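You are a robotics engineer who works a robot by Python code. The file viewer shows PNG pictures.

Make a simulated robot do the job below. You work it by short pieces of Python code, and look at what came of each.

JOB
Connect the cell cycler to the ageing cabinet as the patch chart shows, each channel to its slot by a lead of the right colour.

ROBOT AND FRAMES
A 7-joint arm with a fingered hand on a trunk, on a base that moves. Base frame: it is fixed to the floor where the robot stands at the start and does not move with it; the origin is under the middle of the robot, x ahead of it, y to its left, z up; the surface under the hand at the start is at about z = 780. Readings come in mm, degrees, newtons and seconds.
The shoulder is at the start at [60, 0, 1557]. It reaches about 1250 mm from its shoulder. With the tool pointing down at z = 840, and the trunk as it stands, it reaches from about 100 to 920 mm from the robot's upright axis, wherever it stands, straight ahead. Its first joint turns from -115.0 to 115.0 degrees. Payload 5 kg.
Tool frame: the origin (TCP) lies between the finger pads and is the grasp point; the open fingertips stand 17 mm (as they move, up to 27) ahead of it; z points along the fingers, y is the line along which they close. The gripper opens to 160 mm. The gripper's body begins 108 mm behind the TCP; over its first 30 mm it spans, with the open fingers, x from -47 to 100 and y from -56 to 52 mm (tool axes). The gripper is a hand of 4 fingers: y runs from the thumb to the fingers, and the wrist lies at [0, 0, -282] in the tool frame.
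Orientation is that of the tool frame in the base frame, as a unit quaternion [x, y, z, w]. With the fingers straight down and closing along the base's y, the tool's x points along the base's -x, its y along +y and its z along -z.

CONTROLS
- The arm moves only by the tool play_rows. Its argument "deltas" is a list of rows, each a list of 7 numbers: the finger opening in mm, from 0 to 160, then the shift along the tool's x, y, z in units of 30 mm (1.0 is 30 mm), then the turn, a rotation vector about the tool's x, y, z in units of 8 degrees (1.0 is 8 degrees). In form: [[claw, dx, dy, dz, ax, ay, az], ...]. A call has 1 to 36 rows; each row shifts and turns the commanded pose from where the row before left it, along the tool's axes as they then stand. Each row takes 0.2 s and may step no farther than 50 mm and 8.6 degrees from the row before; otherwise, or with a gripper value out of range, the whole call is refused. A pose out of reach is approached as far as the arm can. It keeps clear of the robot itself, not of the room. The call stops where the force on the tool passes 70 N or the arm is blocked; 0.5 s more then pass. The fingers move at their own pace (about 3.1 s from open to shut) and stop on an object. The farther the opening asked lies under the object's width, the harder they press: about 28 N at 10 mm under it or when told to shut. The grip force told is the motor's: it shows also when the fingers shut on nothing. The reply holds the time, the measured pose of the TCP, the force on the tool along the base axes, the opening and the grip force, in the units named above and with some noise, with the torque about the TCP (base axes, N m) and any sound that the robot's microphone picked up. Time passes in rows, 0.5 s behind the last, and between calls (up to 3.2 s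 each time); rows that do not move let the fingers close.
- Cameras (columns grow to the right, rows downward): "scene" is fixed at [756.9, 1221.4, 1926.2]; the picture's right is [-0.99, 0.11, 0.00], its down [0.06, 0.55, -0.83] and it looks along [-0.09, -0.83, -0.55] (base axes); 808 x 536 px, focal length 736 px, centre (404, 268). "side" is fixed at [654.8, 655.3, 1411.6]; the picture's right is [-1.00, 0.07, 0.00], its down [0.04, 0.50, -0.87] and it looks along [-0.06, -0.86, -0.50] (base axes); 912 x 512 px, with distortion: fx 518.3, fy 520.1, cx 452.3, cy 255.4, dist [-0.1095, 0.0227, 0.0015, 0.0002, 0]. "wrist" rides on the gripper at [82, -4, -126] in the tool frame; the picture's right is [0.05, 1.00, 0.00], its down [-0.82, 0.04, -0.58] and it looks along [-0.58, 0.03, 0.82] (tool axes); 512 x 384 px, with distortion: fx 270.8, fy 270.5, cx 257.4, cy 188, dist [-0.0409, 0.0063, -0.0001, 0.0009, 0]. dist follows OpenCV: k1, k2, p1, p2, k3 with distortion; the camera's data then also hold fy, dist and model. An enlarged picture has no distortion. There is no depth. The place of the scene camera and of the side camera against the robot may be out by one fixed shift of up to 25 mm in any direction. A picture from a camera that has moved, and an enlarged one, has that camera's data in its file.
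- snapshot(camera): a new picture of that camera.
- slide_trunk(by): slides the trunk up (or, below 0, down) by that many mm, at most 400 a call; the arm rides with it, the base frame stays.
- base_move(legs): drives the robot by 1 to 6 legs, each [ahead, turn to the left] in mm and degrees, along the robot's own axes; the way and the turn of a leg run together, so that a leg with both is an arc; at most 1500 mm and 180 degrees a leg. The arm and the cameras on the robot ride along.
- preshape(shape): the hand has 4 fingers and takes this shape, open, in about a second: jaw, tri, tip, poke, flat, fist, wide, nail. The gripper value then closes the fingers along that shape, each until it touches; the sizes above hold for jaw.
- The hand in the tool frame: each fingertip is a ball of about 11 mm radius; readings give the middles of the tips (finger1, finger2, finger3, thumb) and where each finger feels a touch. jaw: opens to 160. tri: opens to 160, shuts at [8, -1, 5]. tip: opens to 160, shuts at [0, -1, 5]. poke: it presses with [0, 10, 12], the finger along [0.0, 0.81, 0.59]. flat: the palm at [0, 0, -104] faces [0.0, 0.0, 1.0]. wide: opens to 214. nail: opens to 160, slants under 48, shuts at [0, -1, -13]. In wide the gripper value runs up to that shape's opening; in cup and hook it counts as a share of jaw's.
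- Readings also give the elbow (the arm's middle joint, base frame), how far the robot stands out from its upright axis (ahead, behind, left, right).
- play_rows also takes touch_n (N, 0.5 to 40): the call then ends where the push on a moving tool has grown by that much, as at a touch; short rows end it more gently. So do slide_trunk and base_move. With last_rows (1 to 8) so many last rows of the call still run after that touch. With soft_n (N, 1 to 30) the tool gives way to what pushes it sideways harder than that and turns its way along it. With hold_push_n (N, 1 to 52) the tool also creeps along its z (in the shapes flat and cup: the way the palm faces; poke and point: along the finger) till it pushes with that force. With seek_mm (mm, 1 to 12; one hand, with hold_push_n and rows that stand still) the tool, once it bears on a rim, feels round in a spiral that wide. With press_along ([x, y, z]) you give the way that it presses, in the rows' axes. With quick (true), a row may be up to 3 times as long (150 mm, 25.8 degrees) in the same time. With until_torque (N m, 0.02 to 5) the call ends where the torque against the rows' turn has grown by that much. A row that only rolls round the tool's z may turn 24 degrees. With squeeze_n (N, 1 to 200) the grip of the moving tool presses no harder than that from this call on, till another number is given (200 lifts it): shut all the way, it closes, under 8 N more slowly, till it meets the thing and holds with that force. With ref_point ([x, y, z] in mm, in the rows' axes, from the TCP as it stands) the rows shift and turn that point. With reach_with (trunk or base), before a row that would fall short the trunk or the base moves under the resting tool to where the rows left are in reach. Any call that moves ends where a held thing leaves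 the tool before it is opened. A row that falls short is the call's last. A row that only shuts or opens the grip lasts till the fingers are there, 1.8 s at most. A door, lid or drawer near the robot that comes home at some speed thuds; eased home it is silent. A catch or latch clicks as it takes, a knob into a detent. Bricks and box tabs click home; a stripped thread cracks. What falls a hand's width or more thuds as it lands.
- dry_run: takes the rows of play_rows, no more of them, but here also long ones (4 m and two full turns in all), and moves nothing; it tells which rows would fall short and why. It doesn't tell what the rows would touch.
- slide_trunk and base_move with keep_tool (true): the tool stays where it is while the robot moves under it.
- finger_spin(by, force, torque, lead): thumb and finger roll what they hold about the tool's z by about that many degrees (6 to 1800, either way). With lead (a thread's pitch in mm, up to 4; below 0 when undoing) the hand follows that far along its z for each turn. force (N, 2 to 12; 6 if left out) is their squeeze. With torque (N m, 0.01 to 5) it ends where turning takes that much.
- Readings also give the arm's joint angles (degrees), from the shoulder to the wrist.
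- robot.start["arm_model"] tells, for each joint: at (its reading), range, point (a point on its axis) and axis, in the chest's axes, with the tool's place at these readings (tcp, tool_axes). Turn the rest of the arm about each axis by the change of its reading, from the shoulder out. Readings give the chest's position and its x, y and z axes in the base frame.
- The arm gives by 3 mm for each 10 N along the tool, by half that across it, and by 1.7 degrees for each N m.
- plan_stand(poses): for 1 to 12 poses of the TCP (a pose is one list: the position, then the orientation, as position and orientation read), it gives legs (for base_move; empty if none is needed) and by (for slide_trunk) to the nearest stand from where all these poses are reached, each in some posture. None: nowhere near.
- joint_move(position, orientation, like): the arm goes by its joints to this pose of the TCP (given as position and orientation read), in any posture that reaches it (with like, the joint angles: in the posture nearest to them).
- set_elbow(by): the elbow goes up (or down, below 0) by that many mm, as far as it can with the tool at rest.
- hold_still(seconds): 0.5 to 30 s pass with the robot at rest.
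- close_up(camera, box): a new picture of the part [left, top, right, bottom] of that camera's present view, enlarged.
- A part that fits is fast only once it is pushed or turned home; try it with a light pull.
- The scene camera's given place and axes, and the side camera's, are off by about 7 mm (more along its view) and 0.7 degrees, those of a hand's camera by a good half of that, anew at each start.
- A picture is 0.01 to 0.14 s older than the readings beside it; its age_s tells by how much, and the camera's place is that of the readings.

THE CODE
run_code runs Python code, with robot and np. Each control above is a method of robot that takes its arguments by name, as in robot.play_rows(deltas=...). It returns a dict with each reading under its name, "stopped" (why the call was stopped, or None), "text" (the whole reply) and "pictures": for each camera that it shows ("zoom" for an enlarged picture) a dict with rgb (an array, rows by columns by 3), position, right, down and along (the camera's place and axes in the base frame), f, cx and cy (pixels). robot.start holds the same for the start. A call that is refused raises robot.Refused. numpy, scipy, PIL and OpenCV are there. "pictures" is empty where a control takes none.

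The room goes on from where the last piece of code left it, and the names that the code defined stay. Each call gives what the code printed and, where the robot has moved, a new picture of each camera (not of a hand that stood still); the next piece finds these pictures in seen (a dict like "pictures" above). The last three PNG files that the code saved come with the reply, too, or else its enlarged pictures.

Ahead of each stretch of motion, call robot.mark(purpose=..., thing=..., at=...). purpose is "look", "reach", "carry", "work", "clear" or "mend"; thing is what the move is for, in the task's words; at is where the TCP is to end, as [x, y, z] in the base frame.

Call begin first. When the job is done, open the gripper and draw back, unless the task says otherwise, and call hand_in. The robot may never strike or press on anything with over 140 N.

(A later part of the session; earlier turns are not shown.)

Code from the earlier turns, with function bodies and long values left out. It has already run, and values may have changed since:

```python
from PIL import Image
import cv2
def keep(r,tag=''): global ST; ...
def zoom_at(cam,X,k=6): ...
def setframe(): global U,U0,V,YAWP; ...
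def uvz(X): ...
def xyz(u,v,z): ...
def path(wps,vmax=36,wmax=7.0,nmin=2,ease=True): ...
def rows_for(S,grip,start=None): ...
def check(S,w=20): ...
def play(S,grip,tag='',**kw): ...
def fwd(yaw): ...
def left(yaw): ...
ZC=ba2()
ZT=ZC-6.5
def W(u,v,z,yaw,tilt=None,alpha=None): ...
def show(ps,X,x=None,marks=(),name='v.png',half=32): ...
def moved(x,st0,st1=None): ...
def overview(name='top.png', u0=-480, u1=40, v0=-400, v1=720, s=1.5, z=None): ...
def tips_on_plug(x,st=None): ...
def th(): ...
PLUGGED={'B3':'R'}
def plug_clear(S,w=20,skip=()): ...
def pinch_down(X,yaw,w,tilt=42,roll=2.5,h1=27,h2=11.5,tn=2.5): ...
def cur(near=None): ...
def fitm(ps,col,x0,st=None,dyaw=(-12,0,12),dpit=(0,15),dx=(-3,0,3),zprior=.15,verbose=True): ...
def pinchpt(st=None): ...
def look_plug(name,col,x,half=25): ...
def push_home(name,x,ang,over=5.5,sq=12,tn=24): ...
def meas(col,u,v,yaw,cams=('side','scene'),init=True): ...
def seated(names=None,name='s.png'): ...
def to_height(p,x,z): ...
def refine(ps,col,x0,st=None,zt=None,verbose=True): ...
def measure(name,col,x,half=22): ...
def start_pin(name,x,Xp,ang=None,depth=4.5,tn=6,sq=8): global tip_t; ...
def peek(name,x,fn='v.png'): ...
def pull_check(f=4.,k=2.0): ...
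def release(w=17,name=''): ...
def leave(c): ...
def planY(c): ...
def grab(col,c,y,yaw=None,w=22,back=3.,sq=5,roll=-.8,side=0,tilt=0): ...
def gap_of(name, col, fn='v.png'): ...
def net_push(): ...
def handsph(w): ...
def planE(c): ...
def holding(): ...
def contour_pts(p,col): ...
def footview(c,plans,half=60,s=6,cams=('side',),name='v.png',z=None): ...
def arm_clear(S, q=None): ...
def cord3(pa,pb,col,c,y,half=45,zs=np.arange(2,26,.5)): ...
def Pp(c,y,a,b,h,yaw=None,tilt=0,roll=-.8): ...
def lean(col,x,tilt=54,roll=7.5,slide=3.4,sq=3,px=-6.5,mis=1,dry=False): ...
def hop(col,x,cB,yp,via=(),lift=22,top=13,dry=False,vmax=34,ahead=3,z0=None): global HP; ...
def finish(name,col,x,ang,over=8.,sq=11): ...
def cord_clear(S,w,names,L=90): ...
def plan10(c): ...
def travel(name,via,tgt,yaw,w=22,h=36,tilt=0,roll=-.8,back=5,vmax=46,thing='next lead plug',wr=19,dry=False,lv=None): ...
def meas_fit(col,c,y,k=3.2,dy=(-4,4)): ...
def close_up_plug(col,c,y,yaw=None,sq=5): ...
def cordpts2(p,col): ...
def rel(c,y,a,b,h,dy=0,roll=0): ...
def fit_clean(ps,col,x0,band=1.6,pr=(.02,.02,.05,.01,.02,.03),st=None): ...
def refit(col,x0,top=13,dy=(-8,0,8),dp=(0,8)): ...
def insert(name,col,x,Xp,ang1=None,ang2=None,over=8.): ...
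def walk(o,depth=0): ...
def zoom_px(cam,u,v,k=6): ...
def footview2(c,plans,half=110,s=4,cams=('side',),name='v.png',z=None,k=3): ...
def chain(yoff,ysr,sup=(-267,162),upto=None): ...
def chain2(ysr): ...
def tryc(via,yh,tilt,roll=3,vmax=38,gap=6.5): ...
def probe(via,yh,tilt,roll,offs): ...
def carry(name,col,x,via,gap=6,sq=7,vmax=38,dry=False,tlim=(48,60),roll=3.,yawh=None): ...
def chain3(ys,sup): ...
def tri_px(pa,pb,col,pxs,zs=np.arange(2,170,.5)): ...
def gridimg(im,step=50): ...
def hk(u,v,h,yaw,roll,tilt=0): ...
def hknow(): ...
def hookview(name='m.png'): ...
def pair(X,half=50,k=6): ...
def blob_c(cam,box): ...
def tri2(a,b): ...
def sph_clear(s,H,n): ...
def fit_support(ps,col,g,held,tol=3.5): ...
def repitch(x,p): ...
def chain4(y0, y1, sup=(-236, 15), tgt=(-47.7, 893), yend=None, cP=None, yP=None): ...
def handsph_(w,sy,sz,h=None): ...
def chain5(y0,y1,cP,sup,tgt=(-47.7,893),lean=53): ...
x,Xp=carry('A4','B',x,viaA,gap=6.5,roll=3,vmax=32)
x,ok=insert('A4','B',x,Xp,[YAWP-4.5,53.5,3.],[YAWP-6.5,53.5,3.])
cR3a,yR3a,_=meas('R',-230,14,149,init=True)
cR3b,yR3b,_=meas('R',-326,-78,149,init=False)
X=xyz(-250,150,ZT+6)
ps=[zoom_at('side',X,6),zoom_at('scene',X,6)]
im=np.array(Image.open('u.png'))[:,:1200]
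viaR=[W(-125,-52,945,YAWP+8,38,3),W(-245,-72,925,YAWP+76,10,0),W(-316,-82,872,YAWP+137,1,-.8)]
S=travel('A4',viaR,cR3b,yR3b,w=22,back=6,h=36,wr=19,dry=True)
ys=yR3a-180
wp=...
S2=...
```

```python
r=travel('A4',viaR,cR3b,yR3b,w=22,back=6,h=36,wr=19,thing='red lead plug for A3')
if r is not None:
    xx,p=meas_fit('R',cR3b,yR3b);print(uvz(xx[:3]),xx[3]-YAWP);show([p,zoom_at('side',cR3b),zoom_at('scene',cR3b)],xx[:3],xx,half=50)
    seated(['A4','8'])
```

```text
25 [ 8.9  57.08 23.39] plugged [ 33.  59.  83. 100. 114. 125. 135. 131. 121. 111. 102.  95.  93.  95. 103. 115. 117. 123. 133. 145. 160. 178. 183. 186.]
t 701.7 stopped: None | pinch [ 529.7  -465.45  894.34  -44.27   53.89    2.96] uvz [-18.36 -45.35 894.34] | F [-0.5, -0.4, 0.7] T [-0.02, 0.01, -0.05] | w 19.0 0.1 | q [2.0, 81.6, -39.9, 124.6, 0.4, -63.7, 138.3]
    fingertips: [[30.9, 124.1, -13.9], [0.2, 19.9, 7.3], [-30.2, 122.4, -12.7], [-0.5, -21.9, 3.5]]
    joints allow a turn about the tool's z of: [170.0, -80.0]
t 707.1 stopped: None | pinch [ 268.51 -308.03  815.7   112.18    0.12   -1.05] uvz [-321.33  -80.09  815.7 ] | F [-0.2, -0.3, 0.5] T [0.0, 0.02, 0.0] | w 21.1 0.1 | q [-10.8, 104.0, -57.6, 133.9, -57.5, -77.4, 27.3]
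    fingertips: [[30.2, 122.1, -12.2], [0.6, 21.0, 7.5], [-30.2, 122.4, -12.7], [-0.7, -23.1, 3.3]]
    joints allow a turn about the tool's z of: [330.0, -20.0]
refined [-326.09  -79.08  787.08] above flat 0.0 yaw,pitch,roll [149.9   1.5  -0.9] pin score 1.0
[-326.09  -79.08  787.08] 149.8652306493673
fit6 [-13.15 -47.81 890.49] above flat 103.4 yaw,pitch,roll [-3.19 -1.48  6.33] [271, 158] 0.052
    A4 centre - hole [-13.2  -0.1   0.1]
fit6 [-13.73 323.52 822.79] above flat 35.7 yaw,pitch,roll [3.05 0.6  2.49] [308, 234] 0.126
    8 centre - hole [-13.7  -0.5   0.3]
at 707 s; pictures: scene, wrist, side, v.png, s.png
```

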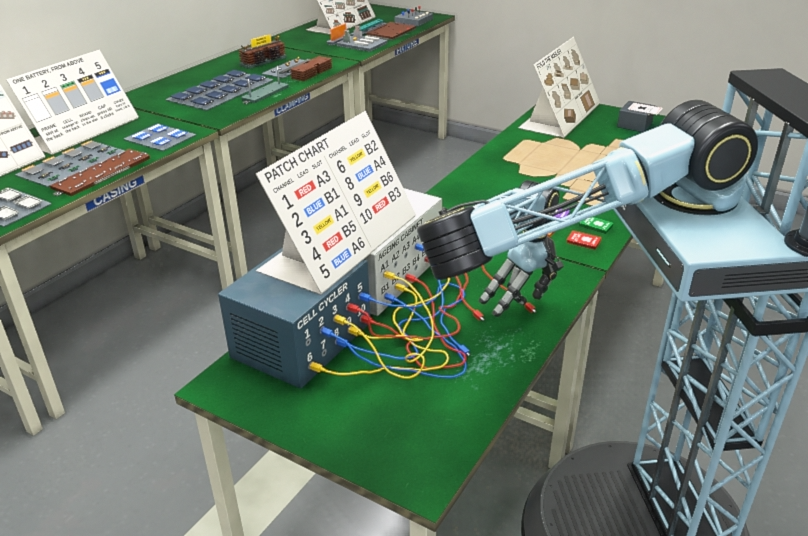

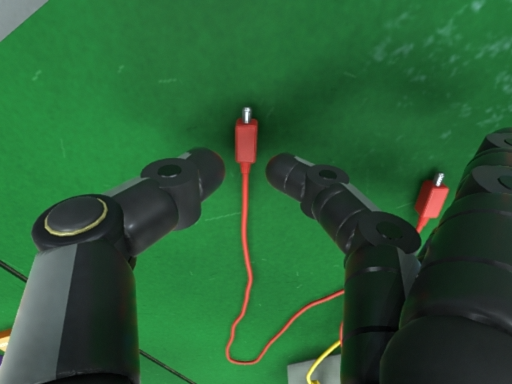

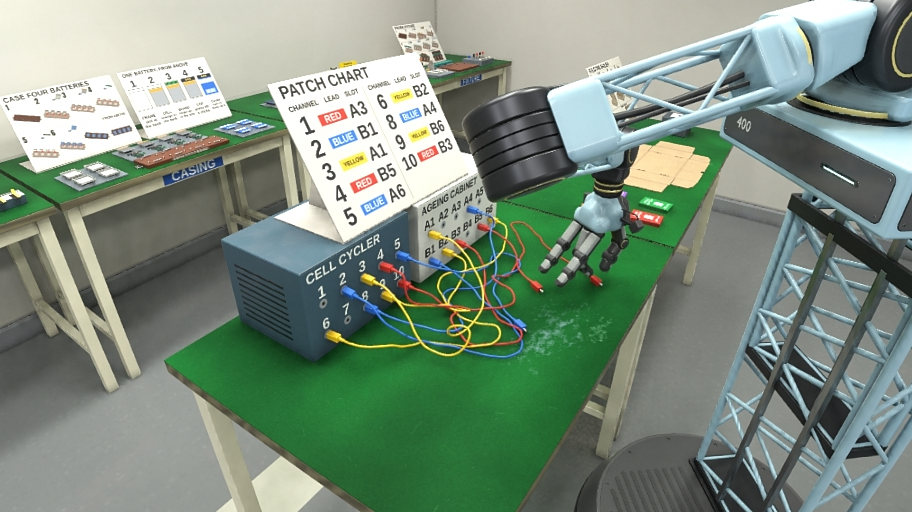

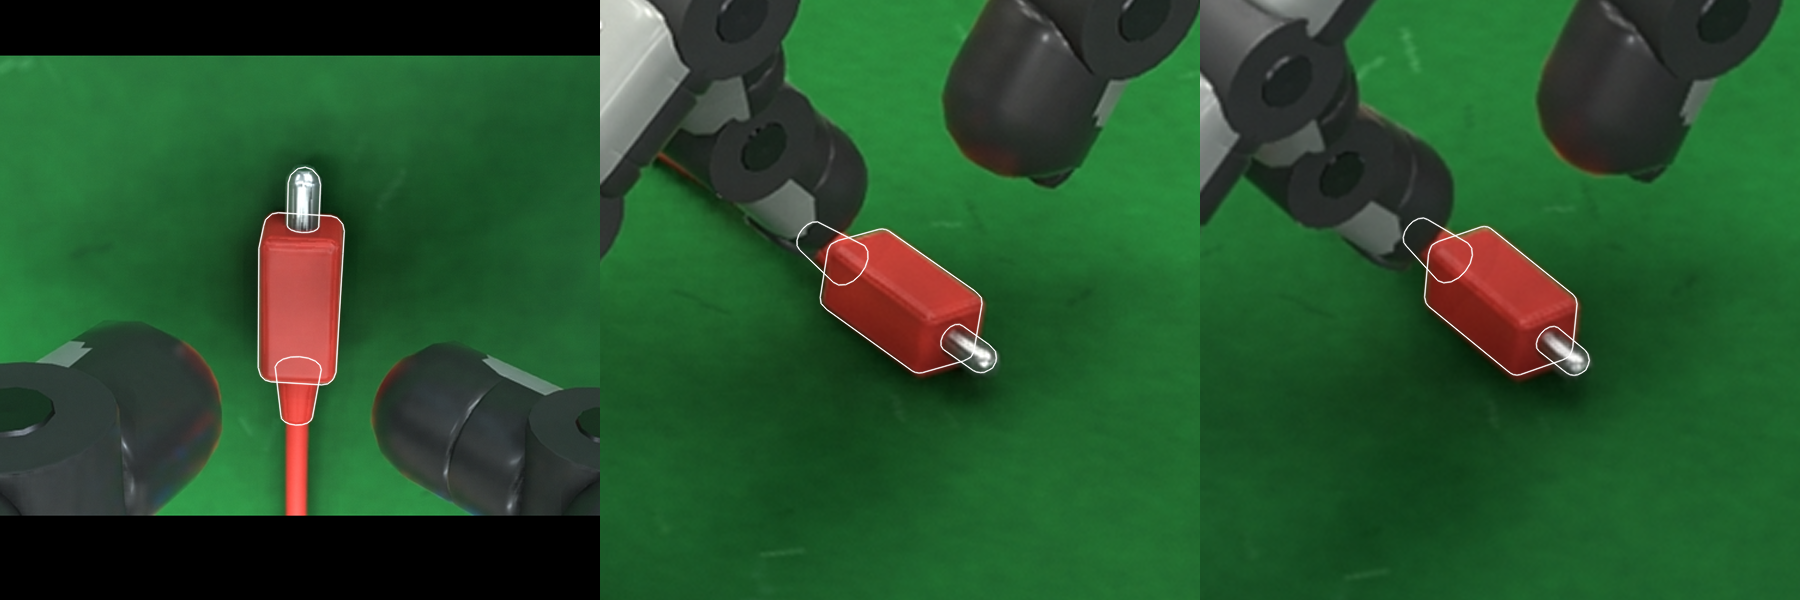

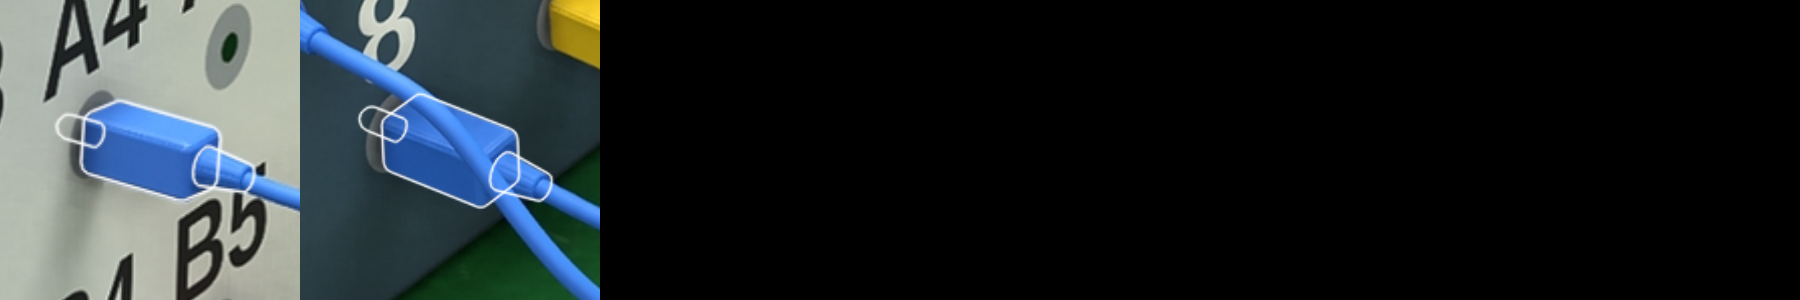

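```python
print('elbow',uvz(np.array(ST['elbow'])))
S2=np.vstack([wp[0],path(wp[:6],vmax=60,wmax=14,ease=False),path(wp[5:7],vmax=140,wmax=10,ease=False),path(wp[6:],vmax=60,wmax=14,ease=False)])
t=robot.dry_run(deltas=rows_for(S2,0))['text'];print(len(S2),t[:300])
if 'every row' in t:
    y=(xx[3]+yR3b)/2;cc=np.r_[(xx[:2]+cR3b[:2])/2,ZC]
    pinch_down(cc-fwd(y)*5.8,y,22,0,-.8,h1=27,h2=9,tn=2.5)
    xA=close_up_plug('R',cc,y);xA[4:]=0
```

```text
elbow [-330.81  370.92 1220.2 ]
25 every row is in reach
fingertips at the last pose, as now bent (base frame): [[485.0, -520.0, 937.0], [552.0, -448.0, 895.0], [456.0, -497.0, 890.0], [582.0, -415.0, 894.0]]
t 709.2 stopped: stopped in row 7: the force on the tool changed by as much as was asked; the commanded pose now lies on the row's line, as far along as the tool got | pinch [ 268.67 -309.81  792.8   112.02   -0.     -0.41] uvz [-320.12  -81.41  792.8 ] | F [0.1, -0.5, 0.9] T [0.0, -0.04, -0.01] | w 22.9 0.1 | q [-10.2, 105.5, -55.7, 132.2, -54.9, -76.8, 27.1]
    fingertips: [[30.2, 122.1, -12.2], [-0.2, 21.9, 5.8], [-30.2, 122.4, -12.7], [-0.7, -23.1, 3.3]]
    joints allow a turn about the tool's z of: [330.0, -20.0]
   tip heights [28.74 11.46 29.24 14.29]
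t 711.5 stopped: None | pinch [ 268.66 -309.92  792.5   112.02   -0.07   -0.51] uvz [-320.06  -81.5   792.5 ] | F [-0.5, 0.0, 2.2] T [-0.02, 0.06, 0.02] | w 10.0 5.1 | q [-10.3, 105.5, -55.7, 132.2, -55.0, -76.6, 27.2]
    mean force: [-0.67, 0.1, 2.39]
    fingertips: [[30.2, 101.0, 2.2], [0.3, 13.5, 6.0], [-31.1, 107.4, -1.8], [0.0, -17.4, 3.8]]
    touch: [-, [0.2, 7.2, 7.3], -, [0.1, -10.7, 9.8]]
    joints allow a turn about the tool's z of: [330.0, -20.0]
   tip heights [13.99 11.   18.   13.47]
holding True
refined [-326.25  -78.99  787.08] above flat 0.0 yaw,pitch,roll [150.3   1.9  -0.9] pin score 1.0
finger, thumb in plug frame [ -6.33 -14.46   4.48] [-6.2  16.38  7.43] mid [-6.26  0.96  5.96]
mismatch 0.6
at 711 s; pictures: scene, wrist, side, v.png
```

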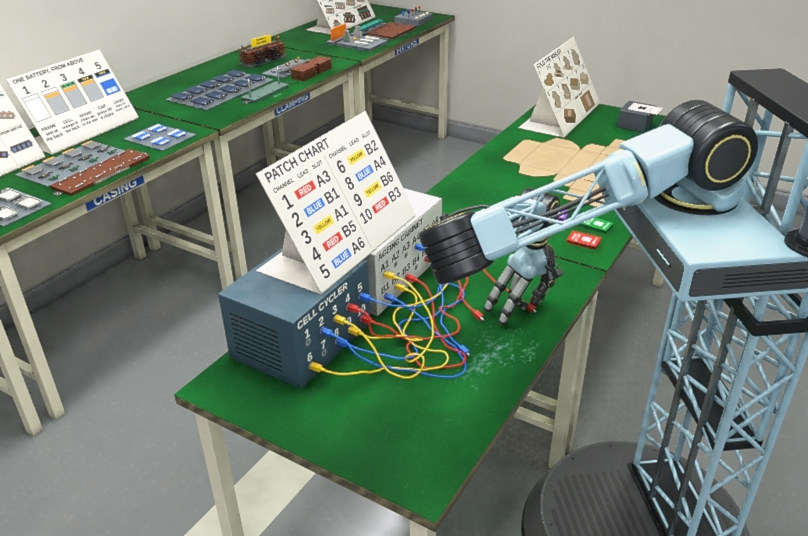

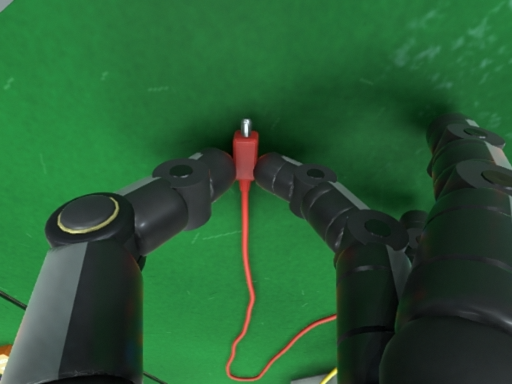

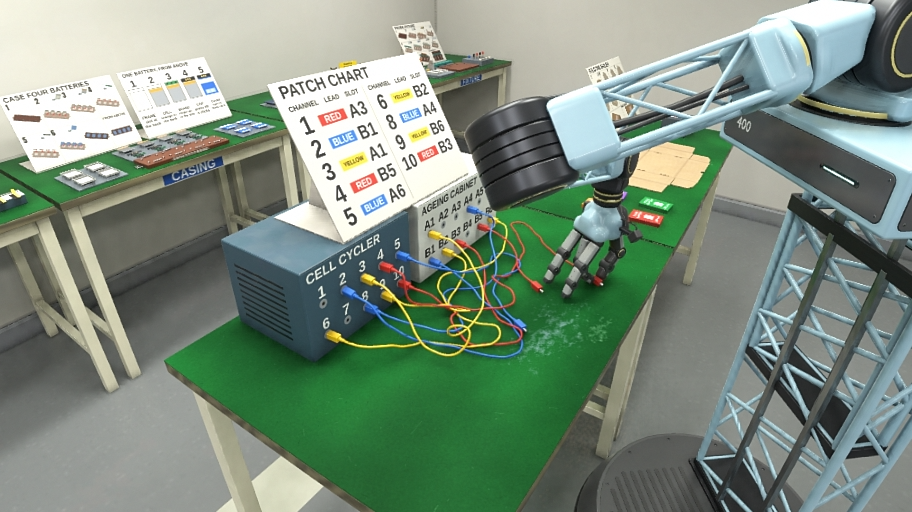

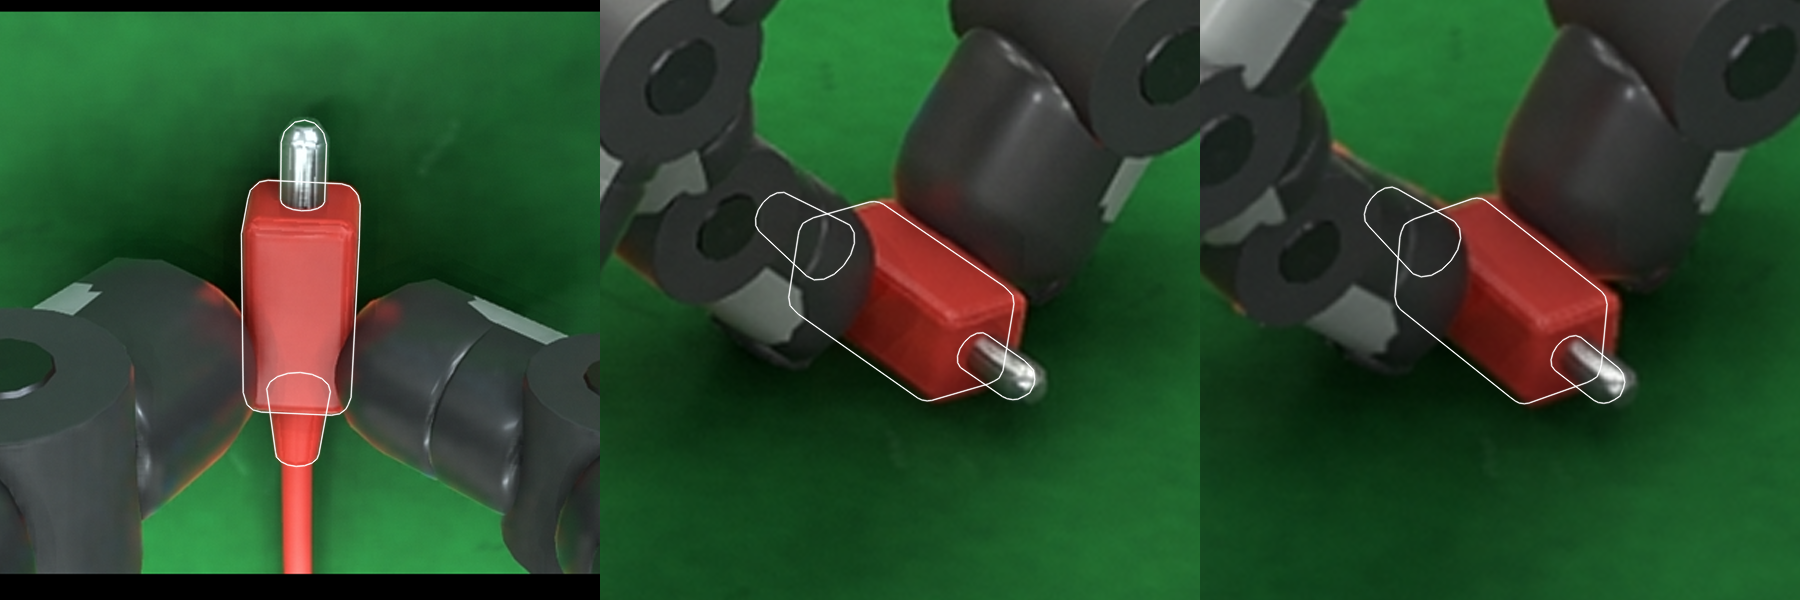

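```python
c=cur(xA[3]);s0=c.copy();s0[2]+=12;s0[5]=0
viaH=[s0,W(-318,-78,828,YAWP+141,0,0),W(-303,-55,846,YAWP+80,0,0),W(-268,-10,844,YAWP+15,0,0),W(-240,20,828,YAWP-24,0,0)]
sup=cR3a+U*.7
stA=ST
x=hop('R',xA,sup,yR3a-180,via=viaH,ahead=3.5,vmax=26,z0=793.2)
xp=moved(xA,stA);print('predicted',uvz(xp[:3]),xp[3:]-[YAWP,0,0],'T',uvz(HP['T']))
```

```text
rows 28 clear [129.85 143.54   9.1 ] plugged 109.0
t 717.6 stopped: None | pinch [ 402.22 -287.81  806.3   -67.98    0.19   -0.13] uvz [-227.76   17.54  806.3 ] | F [-0.2, 0.7, 1.5] T [0.01, -0.01, 0.03] | w 9.8 5.0 | q [30.6, 63.3, -9.4, 124.9, -46.7, -11.5, 169.3]
    fingertips: [[29.3, 99.8, 1.8], [0.3, 13.5, 6.0], [-30.4, 100.3, 2.4], [-0.8, -17.3, 3.8]]
    touch: [-, [-0.8, 6.5, 6.1], -, [-0.2, -6.4, 4.9]]
    joints allow a turn about the tool's z of: [160.0, -360.0]
   tip heights [28.99 24.89 28.19 27.16]
refined [-221.49   15.2   800.28] above flat 13.2 yaw,pitch,roll [-28.5  -3.   -4.1] pin score 1.0
finger, thumb in plug frame [ -7.03 -14.74   3.77] [-7.25 15.83  8.24] mid [-7.14  0.55  6.01]
off the support (along, left) [ 0.2 -1.7] z err -0.2
predicted [-221.56   14.99  800.9 ] [-29.73   0.25  -0.38] T [-220.84   16.82  800.08]
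at 718 s; pictures: scene, wrist, side, v.png
```

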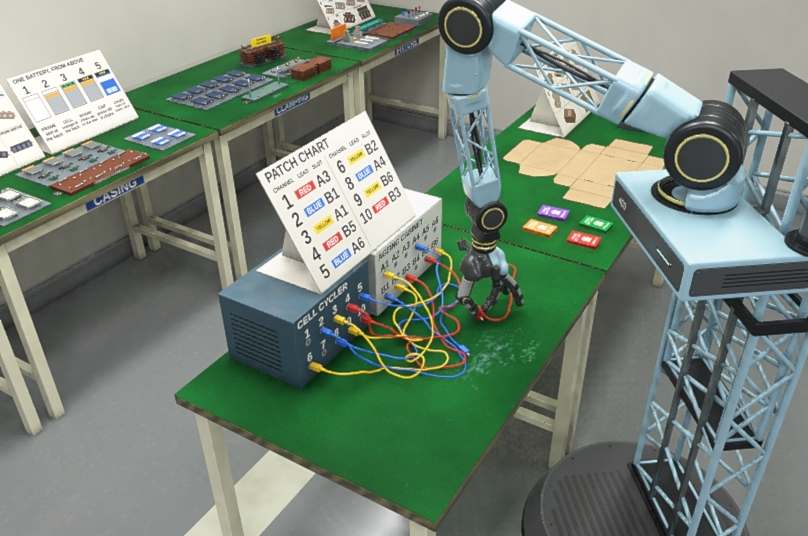

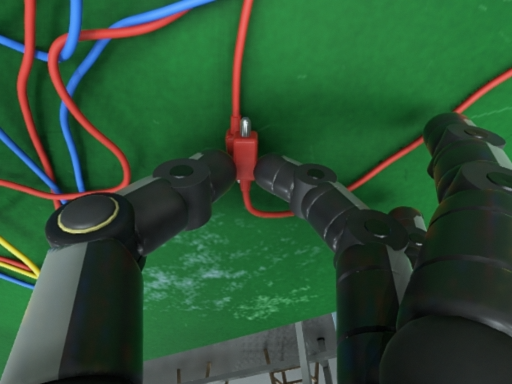

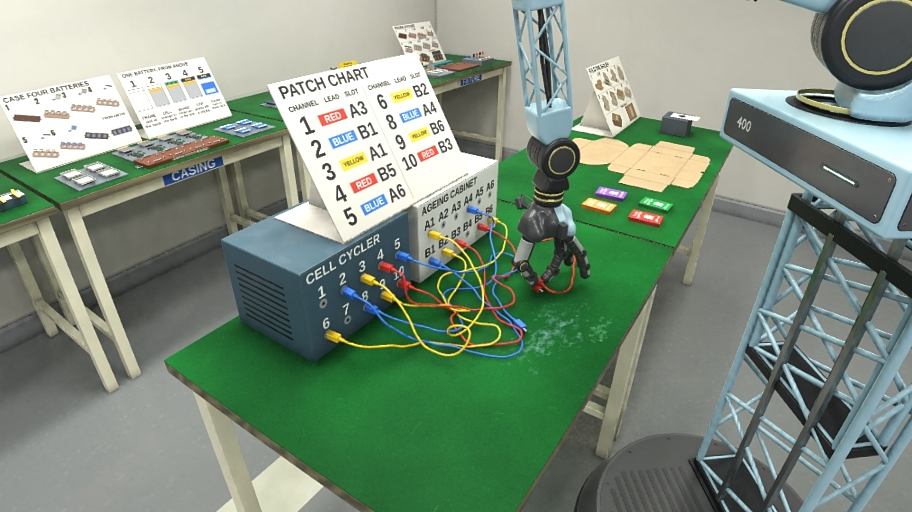

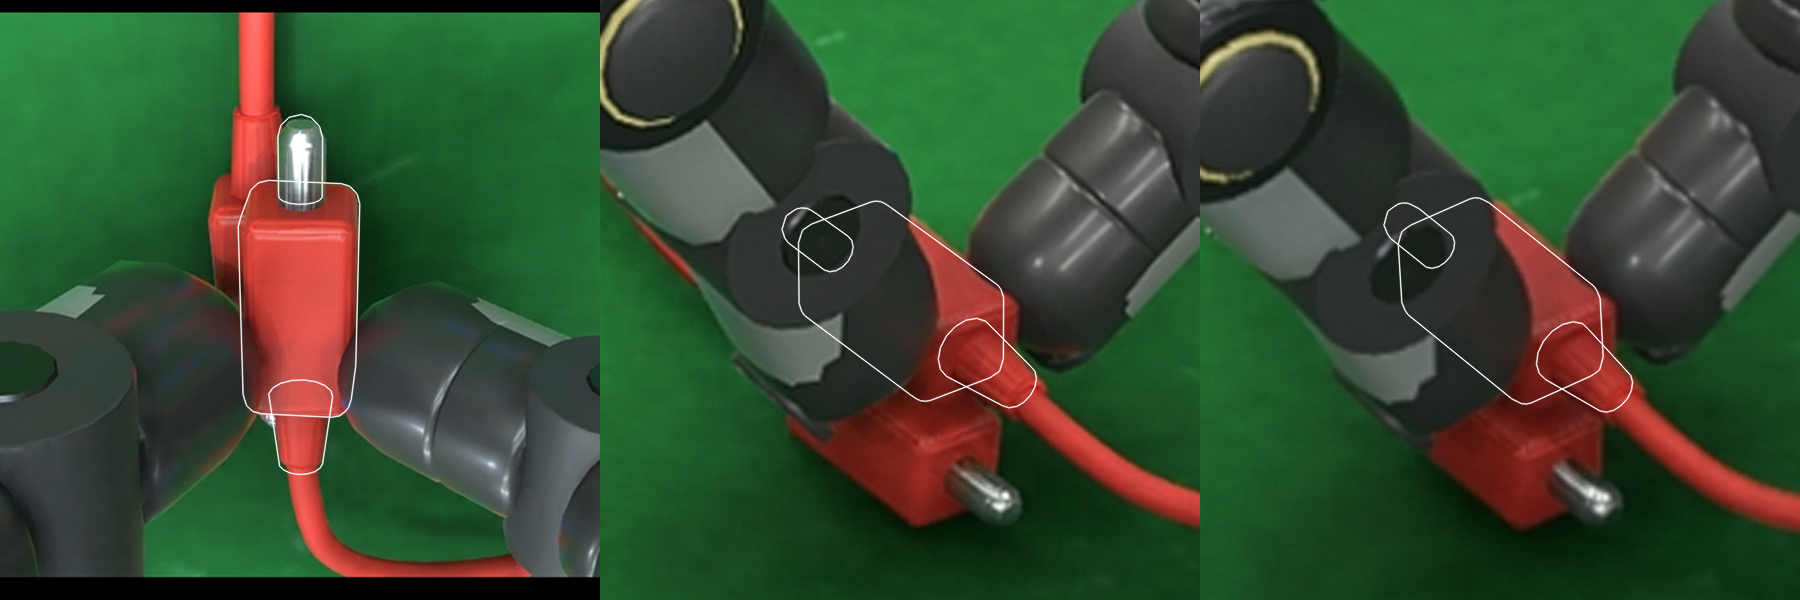

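```python
x=xp.copy();x[2]=ZC+13.2;x[4:]=0
ps=[zoom_at('wrist',x[:3],3.2)]
g=np.r_[cR3a[:2],ZC,yR3a,0,0];g[:3]+=left(x[3])*1.5
sp=fit_support(ps,'R',g,x,tol=2.5)
print('support - held (along,left)',(sp[:3]-x[:3])@np.c_[fwd(x[3]),left(x[3])])
show(ps+[zoom_at('side',x[:3]),zoom_at('scene',x[:3])],x[:3],sp,half=36)
```

```text
support [-223.37   20.99  787.08] 155.03426261554227 [193] 0.14038745264357425
support - held (along,left) [-4.54  4.32]
at 718 s; pictures: v.png
```

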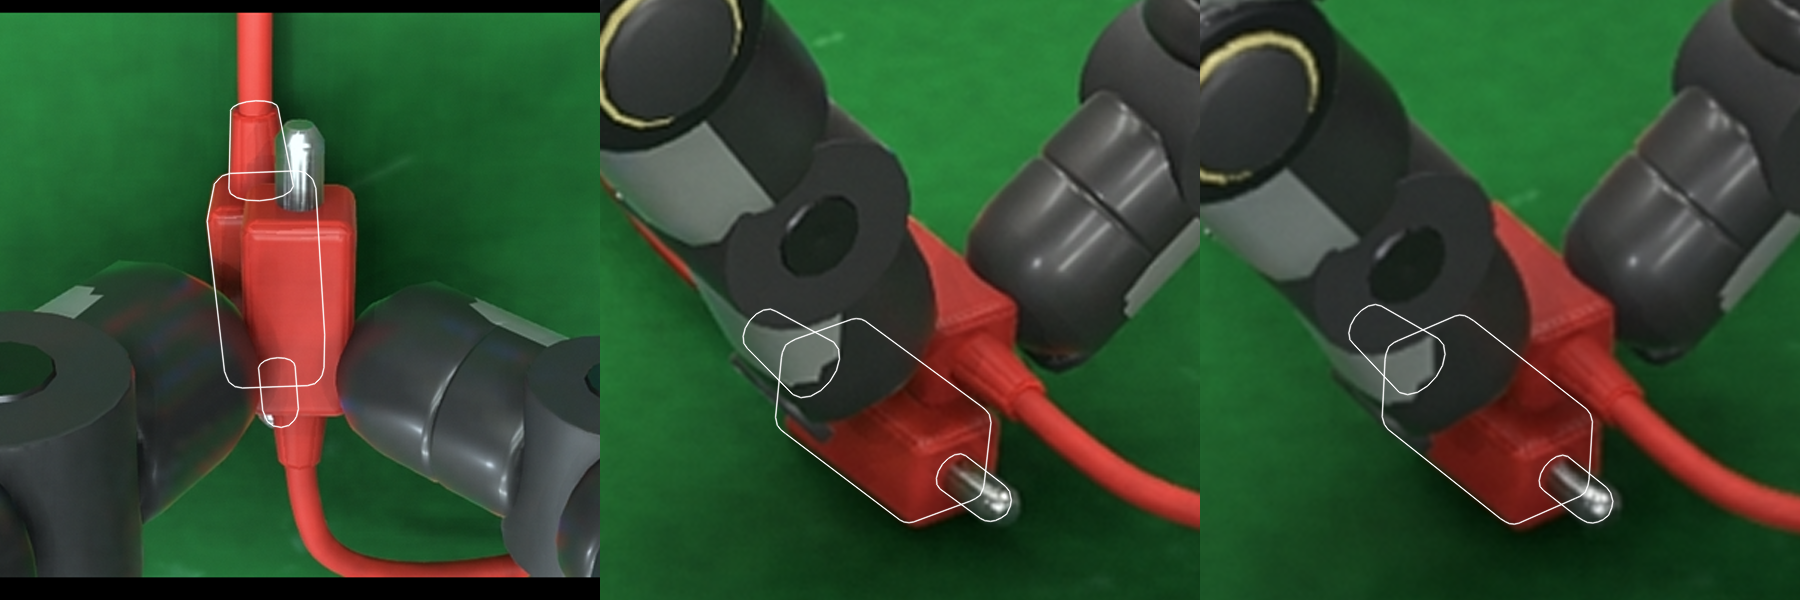

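```python
def lean2(col,x,shift,tilt=53,roll=7.5,slide=3.4,sq=3,px=-6.5,mis=1,up=1.0,dry=False,top=13,fit=True):
    c=cur(x[3]);yp=x[3];m0=x[3]-c[3]
    e=np.zeros(6);e[:2]=shift[:2]
    x0=((pinchpt()-x[:3])@fwd(x[3]));n=int(np.ceil(np.linalg.norm([tilt,roll,m0-mis])/8.3))
    d=np.r_[fwd(yp)*np.clip(px-x0,-4,3)+[0,0,-slide],m0-mis,tilt-c[4],roll-c[5]];tt=np.arange(1,n+1)/n
    pre=[c+e*.5+[0,0,up,0,0,0],c+e+[0,0,up*.6,0,0,0]] if np.linalg.norm(e)>2 else []
    SL=np.array(pre+[c+e+d*t for t in tt]);print('clear',check(SL),'plugged',np.min(plug_clear(SL)),'x0',round(x0,1))
    t=robot.dry_run(deltas=rows_for(SL,0))['text']
    if dry: print(t[:200]);return SL
    assert 'every row' in t and check(SL)[:2].min()>0
    r=play(SL,0,'lean',squeeze_n=sq);th();print('holding',holding())
    x1=np.r_[x[:2]+e[:2],ZC+top,yp,3,0];x1[:3]+=left(yp)*((pinchpt()-x1[:3])@left(yp)-1.)
    ps=[zoom_at('wrist',x1[:3],3.2)];x1=fitm(ps,col,x1,ST,dyaw=(-10,0,10),dpit=(0,12),dx=(-3,2),zprior=.3,verbose=False);x1=refine(ps,col,x1,zt=ZC+top+.2);tips_on_plug(x1)
    show(ps+[zoom_at('side',x1[:3]),zoom_at('scene',x1[:3])],x1[:3],x1,half=36)
    print('mismatch',round(x1[3]-cur(yp)[3],1));return x1
sh=left(x[3])*4.6-fwd(x[3])*.8
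SL=lean2('R',x,sh,slide=3.1,px=-7,dry=True)
wp=[SL[-1],W(-215,-15,855,YAWP-28,53,7),W(-140,-30,903,YAWP-10,53,6),W(-52,4.4,898,YAWP-3,52,5),W(-34,4.4,893,YAWP-3,52,4),W(-10,4.4,893,YAWP-8,52,4)]
t=robot.dry_run(deltas=rows_for(np.vstack([SL,path(wp,vmax=40,wmax=7.5)]),0))['text'];print(t[:100])
if 'every row' in t: x=lean2('R',x,sh,slide=3.1,px=-7)
```

```text
clear [129.37 142.96   2.42] plugged 110.0 x0 -6.9
every row is in reach
fingertips at the last pose, as now bent (base frame): [[323.0, -334.0, 842.0], [393.0, -290.0, 804.0], [304.0, -302.0, 795.0], [422.0, -277.0, 801.0]]
every row is in reach
fingertips at the last pose, as now bent (base frame): [[508.0, -510.0, 924.0]
clear [129.37 142.96   2.42] plugged 110.0 x0 -6.9
t 720.1 stopped: None | pinch [ 405.74 -284.11  802.58  -68.34   52.8     7.73] uvz [-227.24   22.63  802.58] | F [0.3, -0.3, 1.3] T [0.05, -0.01, 0.02] | w 9.1 2.5 | q [-21.3, 89.7, -22.4, 129.5, 46.4, -44.6, 139.4]
    fingertips: [[30.2, 110.0, -2.9], [0.0, 11.7, 6.5], [-30.0, 110.2, -3.5], [1.1, -16.4, 3.1]]
    touch: [-, [-0.4, 6.0, 3.2], -, [-0.3, -7.8, 5.7]]
    joints allow a turn about the tool's z of: [120.0, -90.0]
   tip heights [65.49 22.8  18.36 21.92]
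holding True
refined [-220.25   20.97  800.28] above flat 13.2 yaw,pitch,roll [-23.2   3.4  -9.1] pin score 1.0
finger, thumb in plug frame [ -7.39 -13.37   1.45] [-5.78 14.69  4.94] mid [-6.58  0.66  3.2 ]
mismatch 7.5
at 720 s; pictures: scene, wrist, side, v.png
```

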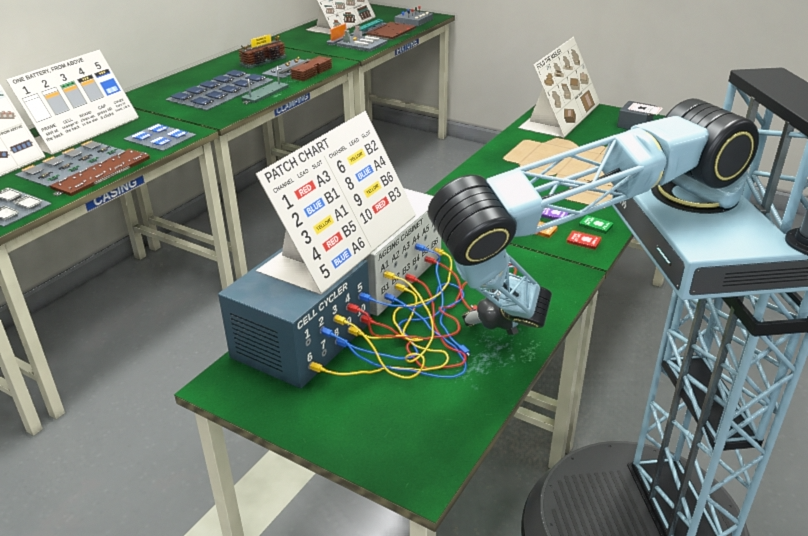

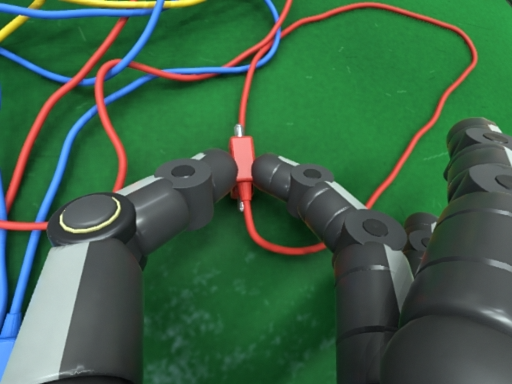

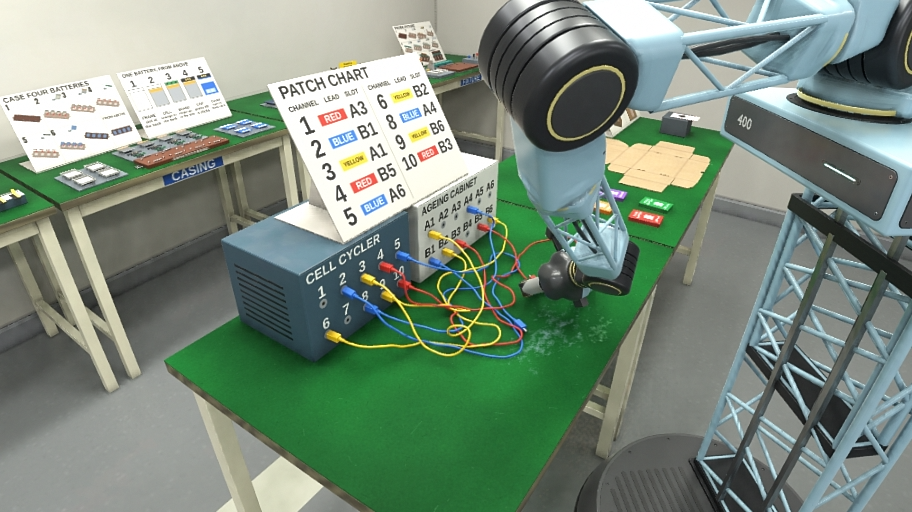

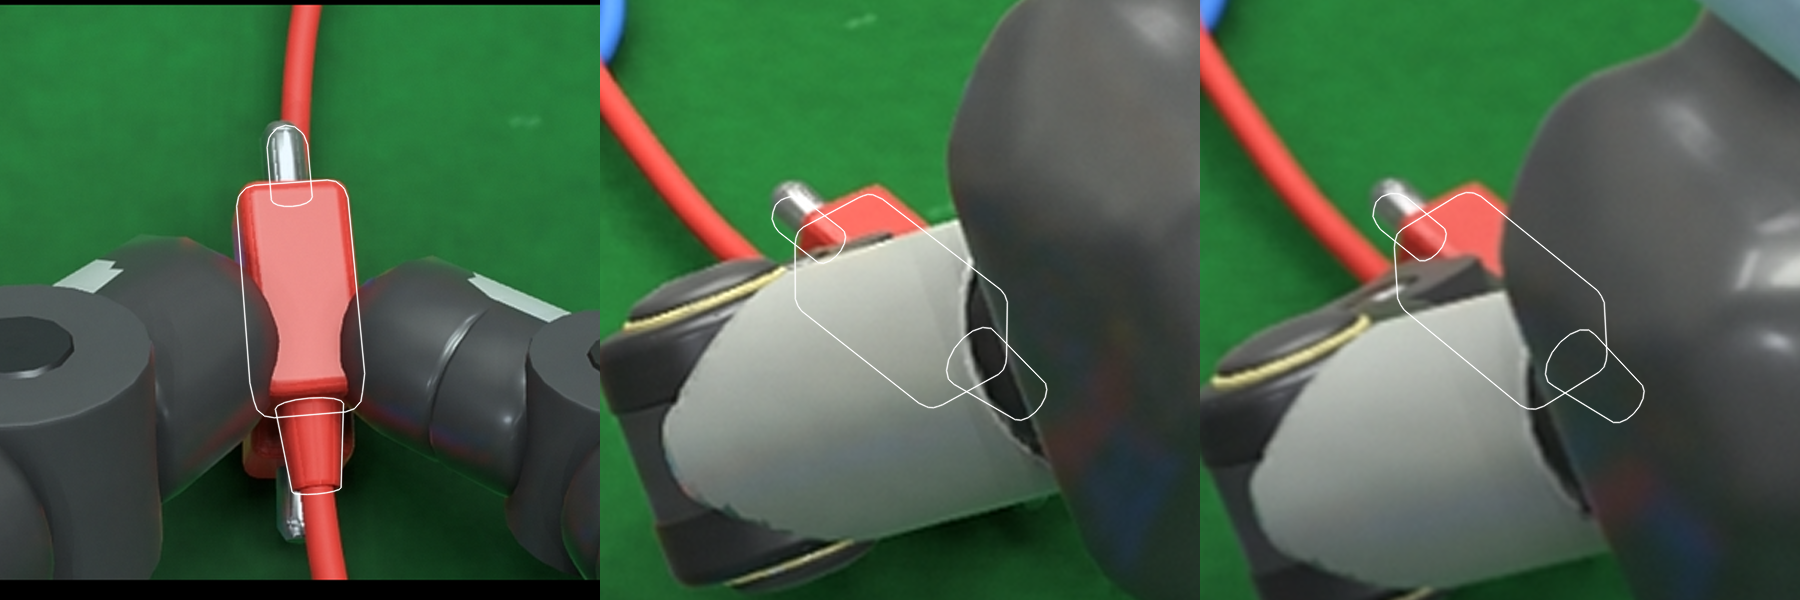

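```python
x[5]=-4
viaA=[W(-215,-12,855,YAWP-29,52,7.5),W(-140,-34,906,YAWP-14,51,6)]
x,Xp=carry('A3','R',x,viaA,gap=7,roll=4.5,vmax=32,yawh=-5.5)
```

```text
aim: tilt 49.0 hand yaw -5.5 plug yaw 1.5 pitch 0.0 pinch [-36.5   2.2 893. ]
11 [21.75 51.53 18.6 ] plugged 16.0
t 722.8 stopped: None | pinch [ 545.37 -416.69  893.2   -43.27   49.01    4.5 ] uvz [-35.7    2.85 893.2 ] | F [-0.5, 0.4, -0.4] T [0.01, 0.01, -0.02] | w 8.6 7.1 | q [-4.6, 78.9, -40.4, 126.9, -1.4, -56.2, 140.1]
    fingertips: [[29.8, 94.1, 4.9], [0.2, 11.2, 5.9], [-30.1, 98.9, 2.9], [1.1, -16.4, 3.1]]
    touch: [-, [0.1, 6.0, 3.4], -, [-0.4, -8.8, 3.9]]
    joints allow a turn about the tool's z of: [170.0, -80.0]
holding True F uvz [-0.64  0.01 -0.4 ]
pin centre - hole [-9.05  0.18  4.31] yaw,pitch [1.8 5.9] dt -2.0 each [-1.8 -2. ] [ 7. 44.] [25, 55] view off [-0.2  0.9 -0.2]
finger, thumb in plug frame [ -7.43 -12.06   1.87] [-5.3  15.62  2.  ] mid [-6.37  1.78  1.94]
at 723 s; pictures: scene, wrist, side, v.png
```

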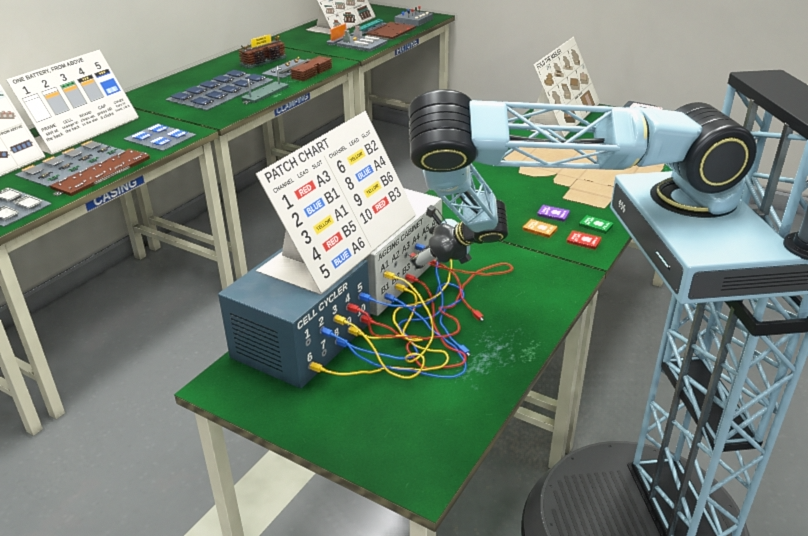

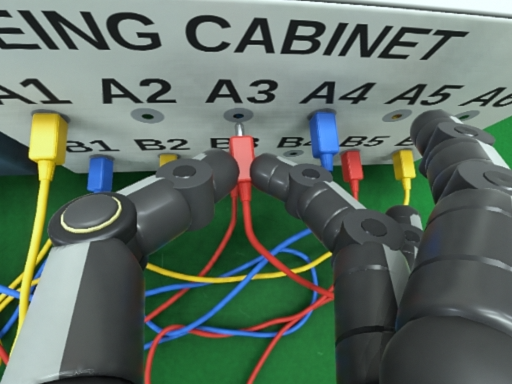

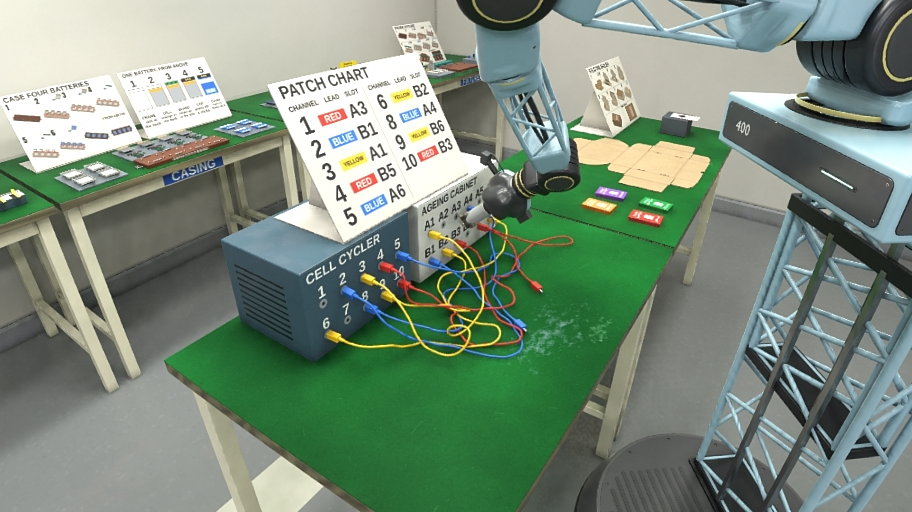

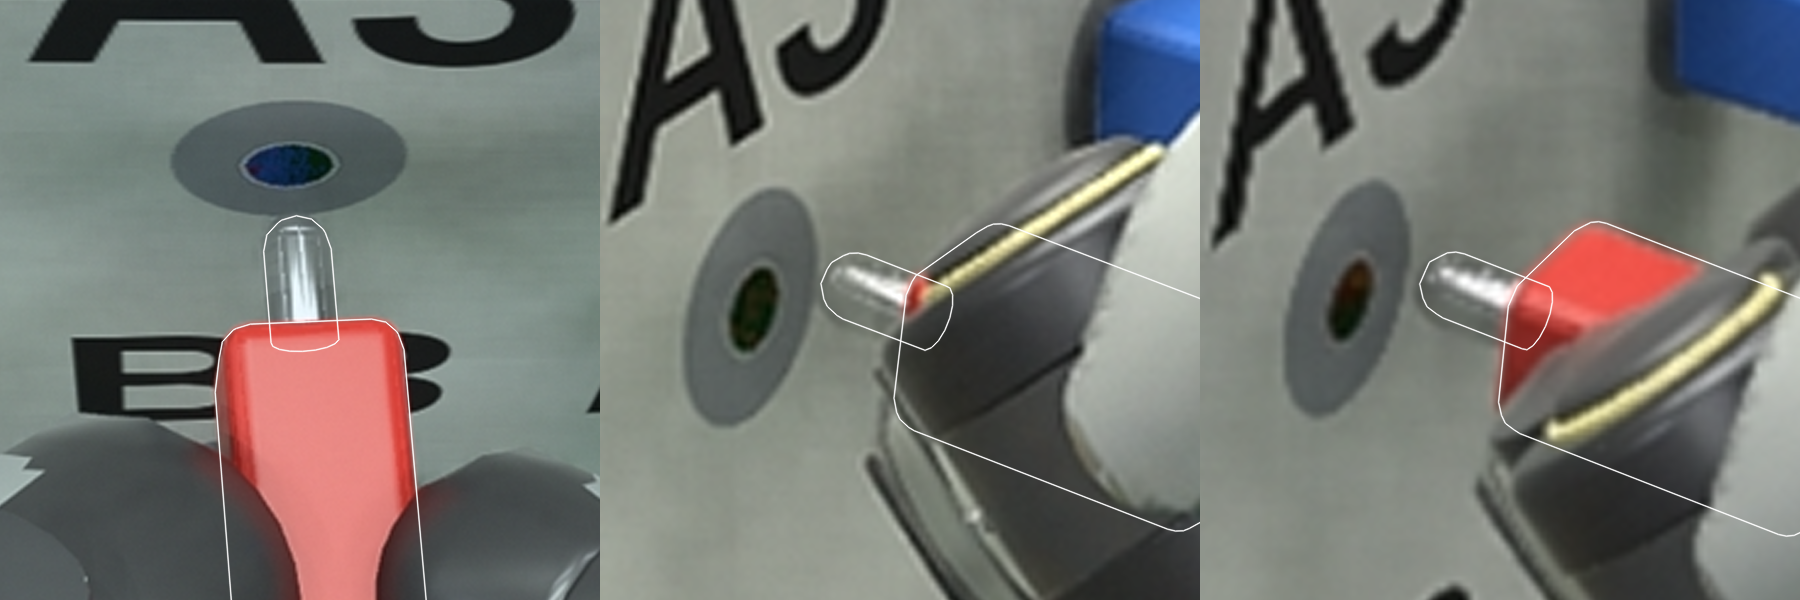

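```python
print(check([W(-25,3,891,YAWP-7,45.5,5),W(-17.5,3,892,YAWP-8,47,5)]),plug_clear([W(-25,3,891,YAWP-7,45.5,5),W(-17.5,3,892,YAWP-8,47,5)]))
x,ok=insert('A3','R',x,Xp,[YAWP-7,45.5,5.],[YAWP-8,47,5.]);print(ok,PLUGGED)
```

```text
[-1.27 39.66 86.01] [12. 10.]
t 723.5 stopped: None | pinch [ 549.22 -419.92  890.76  -44.42   45.41    4.99] uvz [-30.68   2.63 890.76] | F [0.0, -0.4, -1.0] T [-0.03, -0.01, -0.01] | w 8.6 6.3 | q [-4.0, 77.1, -40.4, 125.5, -4.8, -50.7, 141.2]
    fingertips: [[29.8, 94.1, 4.9], [0.2, 11.2, 5.9], [-30.1, 98.9, 2.9], [1.1, -16.4, 3.1]]
    touch: [-, [-0.3, 5.3, 4.7], -, [-0.5, -7.6, 4.2]]
    joints allow a turn about the tool's z of: [180.0, -90.0]
tip-hole [-1.36 -0.69  0.28]
t 725.0 stopped: None | pinch [ 552.59 -422.45  890.36  -44.99   45.43    5.03] uvz [-26.47   2.69 890.36] | F [-2.6, 1.6, 0.2] T [0.0, 0.0, 0.01] | w 7.9 8.0 | q [-3.8, 76.9, -40.2, 124.8, -4.7, -49.6, 141.2]
    fingertips: [[29.8, 94.1, 4.9], [0.2, 11.2, 5.9], [-30.1, 98.9, 2.9], [0.3, -14.9, 2.6]]
    touch: [-, [-0.3, 6.0, 4.1], -, [-0.5, -7.2, 3.8]]
    joints allow a turn about the tool's z of: [180.0, -90.0]
F uvz [-3.04 -0.32  0.2 ] tip-hole (rigid) [ 2.87 -0.92 -0.11] spare u -6.7
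side [ 0.   -0.08  0.53] go 13.8
t 726.4 stopped: None | pinch [ 561.23 -427.62  891.45  -45.44   46.76    5.12] uvz [-16.47   3.86 891.45] | F [-6.2, 8.6, 1.7] T [0.04, -0.01, -0.02] | w 6.9 10.8 | q [-4.2, 77.5, -40.6, 123.7, -3.3, -49.3, 141.3]
    fingertips: [[30.7, 94.3, 4.8], [0.2, 11.2, 5.9], [-30.1, 98.9, 2.9], [0.2, -14.4, 3.3]]
    touch: [[36.6, 94.0, 11.4], [0.2, 6.3, 3.6], -, [0.1, -7.1, 4.4]]
    joints allow a turn about the tool's z of: [170.0, -90.0]
    heard: snap
F uvz [-10.16   3.03   1.7 ]
net 10.2
t 727.0 stopped: None | pinch [ 562.73 -427.23  891.55  -45.58   46.79    5.06] uvz [-15.52   5.09 891.55] | F [-10.4, 10.6, -2.7] T [0.05, -0.02, -0.07] | w 7.0 11.3 | q [-4.2, 77.3, -40.6, 123.6, -3.3, -48.8, 141.3]
    fingertips: [[30.7, 94.3, 4.8], [0.2, 11.2, 5.9], [-30.1, 98.9, 2.9], [0.4, -13.7, 2.2]]
    touch: [[36.6, 93.6, 11.1], [-0.6, 6.8, 4.6], -, [0.8, -7.7, 6.6]]
    joints allow a turn about the tool's z of: [170.0, -90.0]
F uvz [-14.71   2.05  -2.7 ] net 14.3
t 727.9 stopped: None | pinch [ 561.54 -425.13  891.57  -45.6    47.03    4.96] uvz [-17.74   6.02 891.57] | F [3.0, -4.6, -1.4] T [-0.02, -0.04, -0.03] | w 6.0 10.8 | q [-4.8, 78.0, -40.8, 123.9, -2.6, -49.7, 141.8]
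    fingertips: [[30.7, 94.3, 4.8], [0.1, 11.0, 5.8], [-30.1, 98.9, 2.9], [-0.4, -13.4, 3.4]]
    touch: [-, [-0.2, 6.6, 5.1], -, [-0.4, -5.7, 3.7]]
    joints allow a turn about the tool's z of: [170.0, -90.0]
pull 10.5 F uvz [ 5.18 -1.81 -1.4 ] hand moved [-2.2  0.9  0. ] k 1.89
True {'B3': 'R', '10': 'R', 'B2': 'Y', '6': 'Y', 'B6': 'Y', '9': 'Y', '8': 'B', 'B1': 'B', 'B5': 'R', '4': 'R', '2': 'B', '5': 'B', '3': 'Y', 'A1': 'Y', 'A4': 'B', 'A3': 'R'}
at 728 s; pictures: scene, wrist, side, m.png, v.png
```

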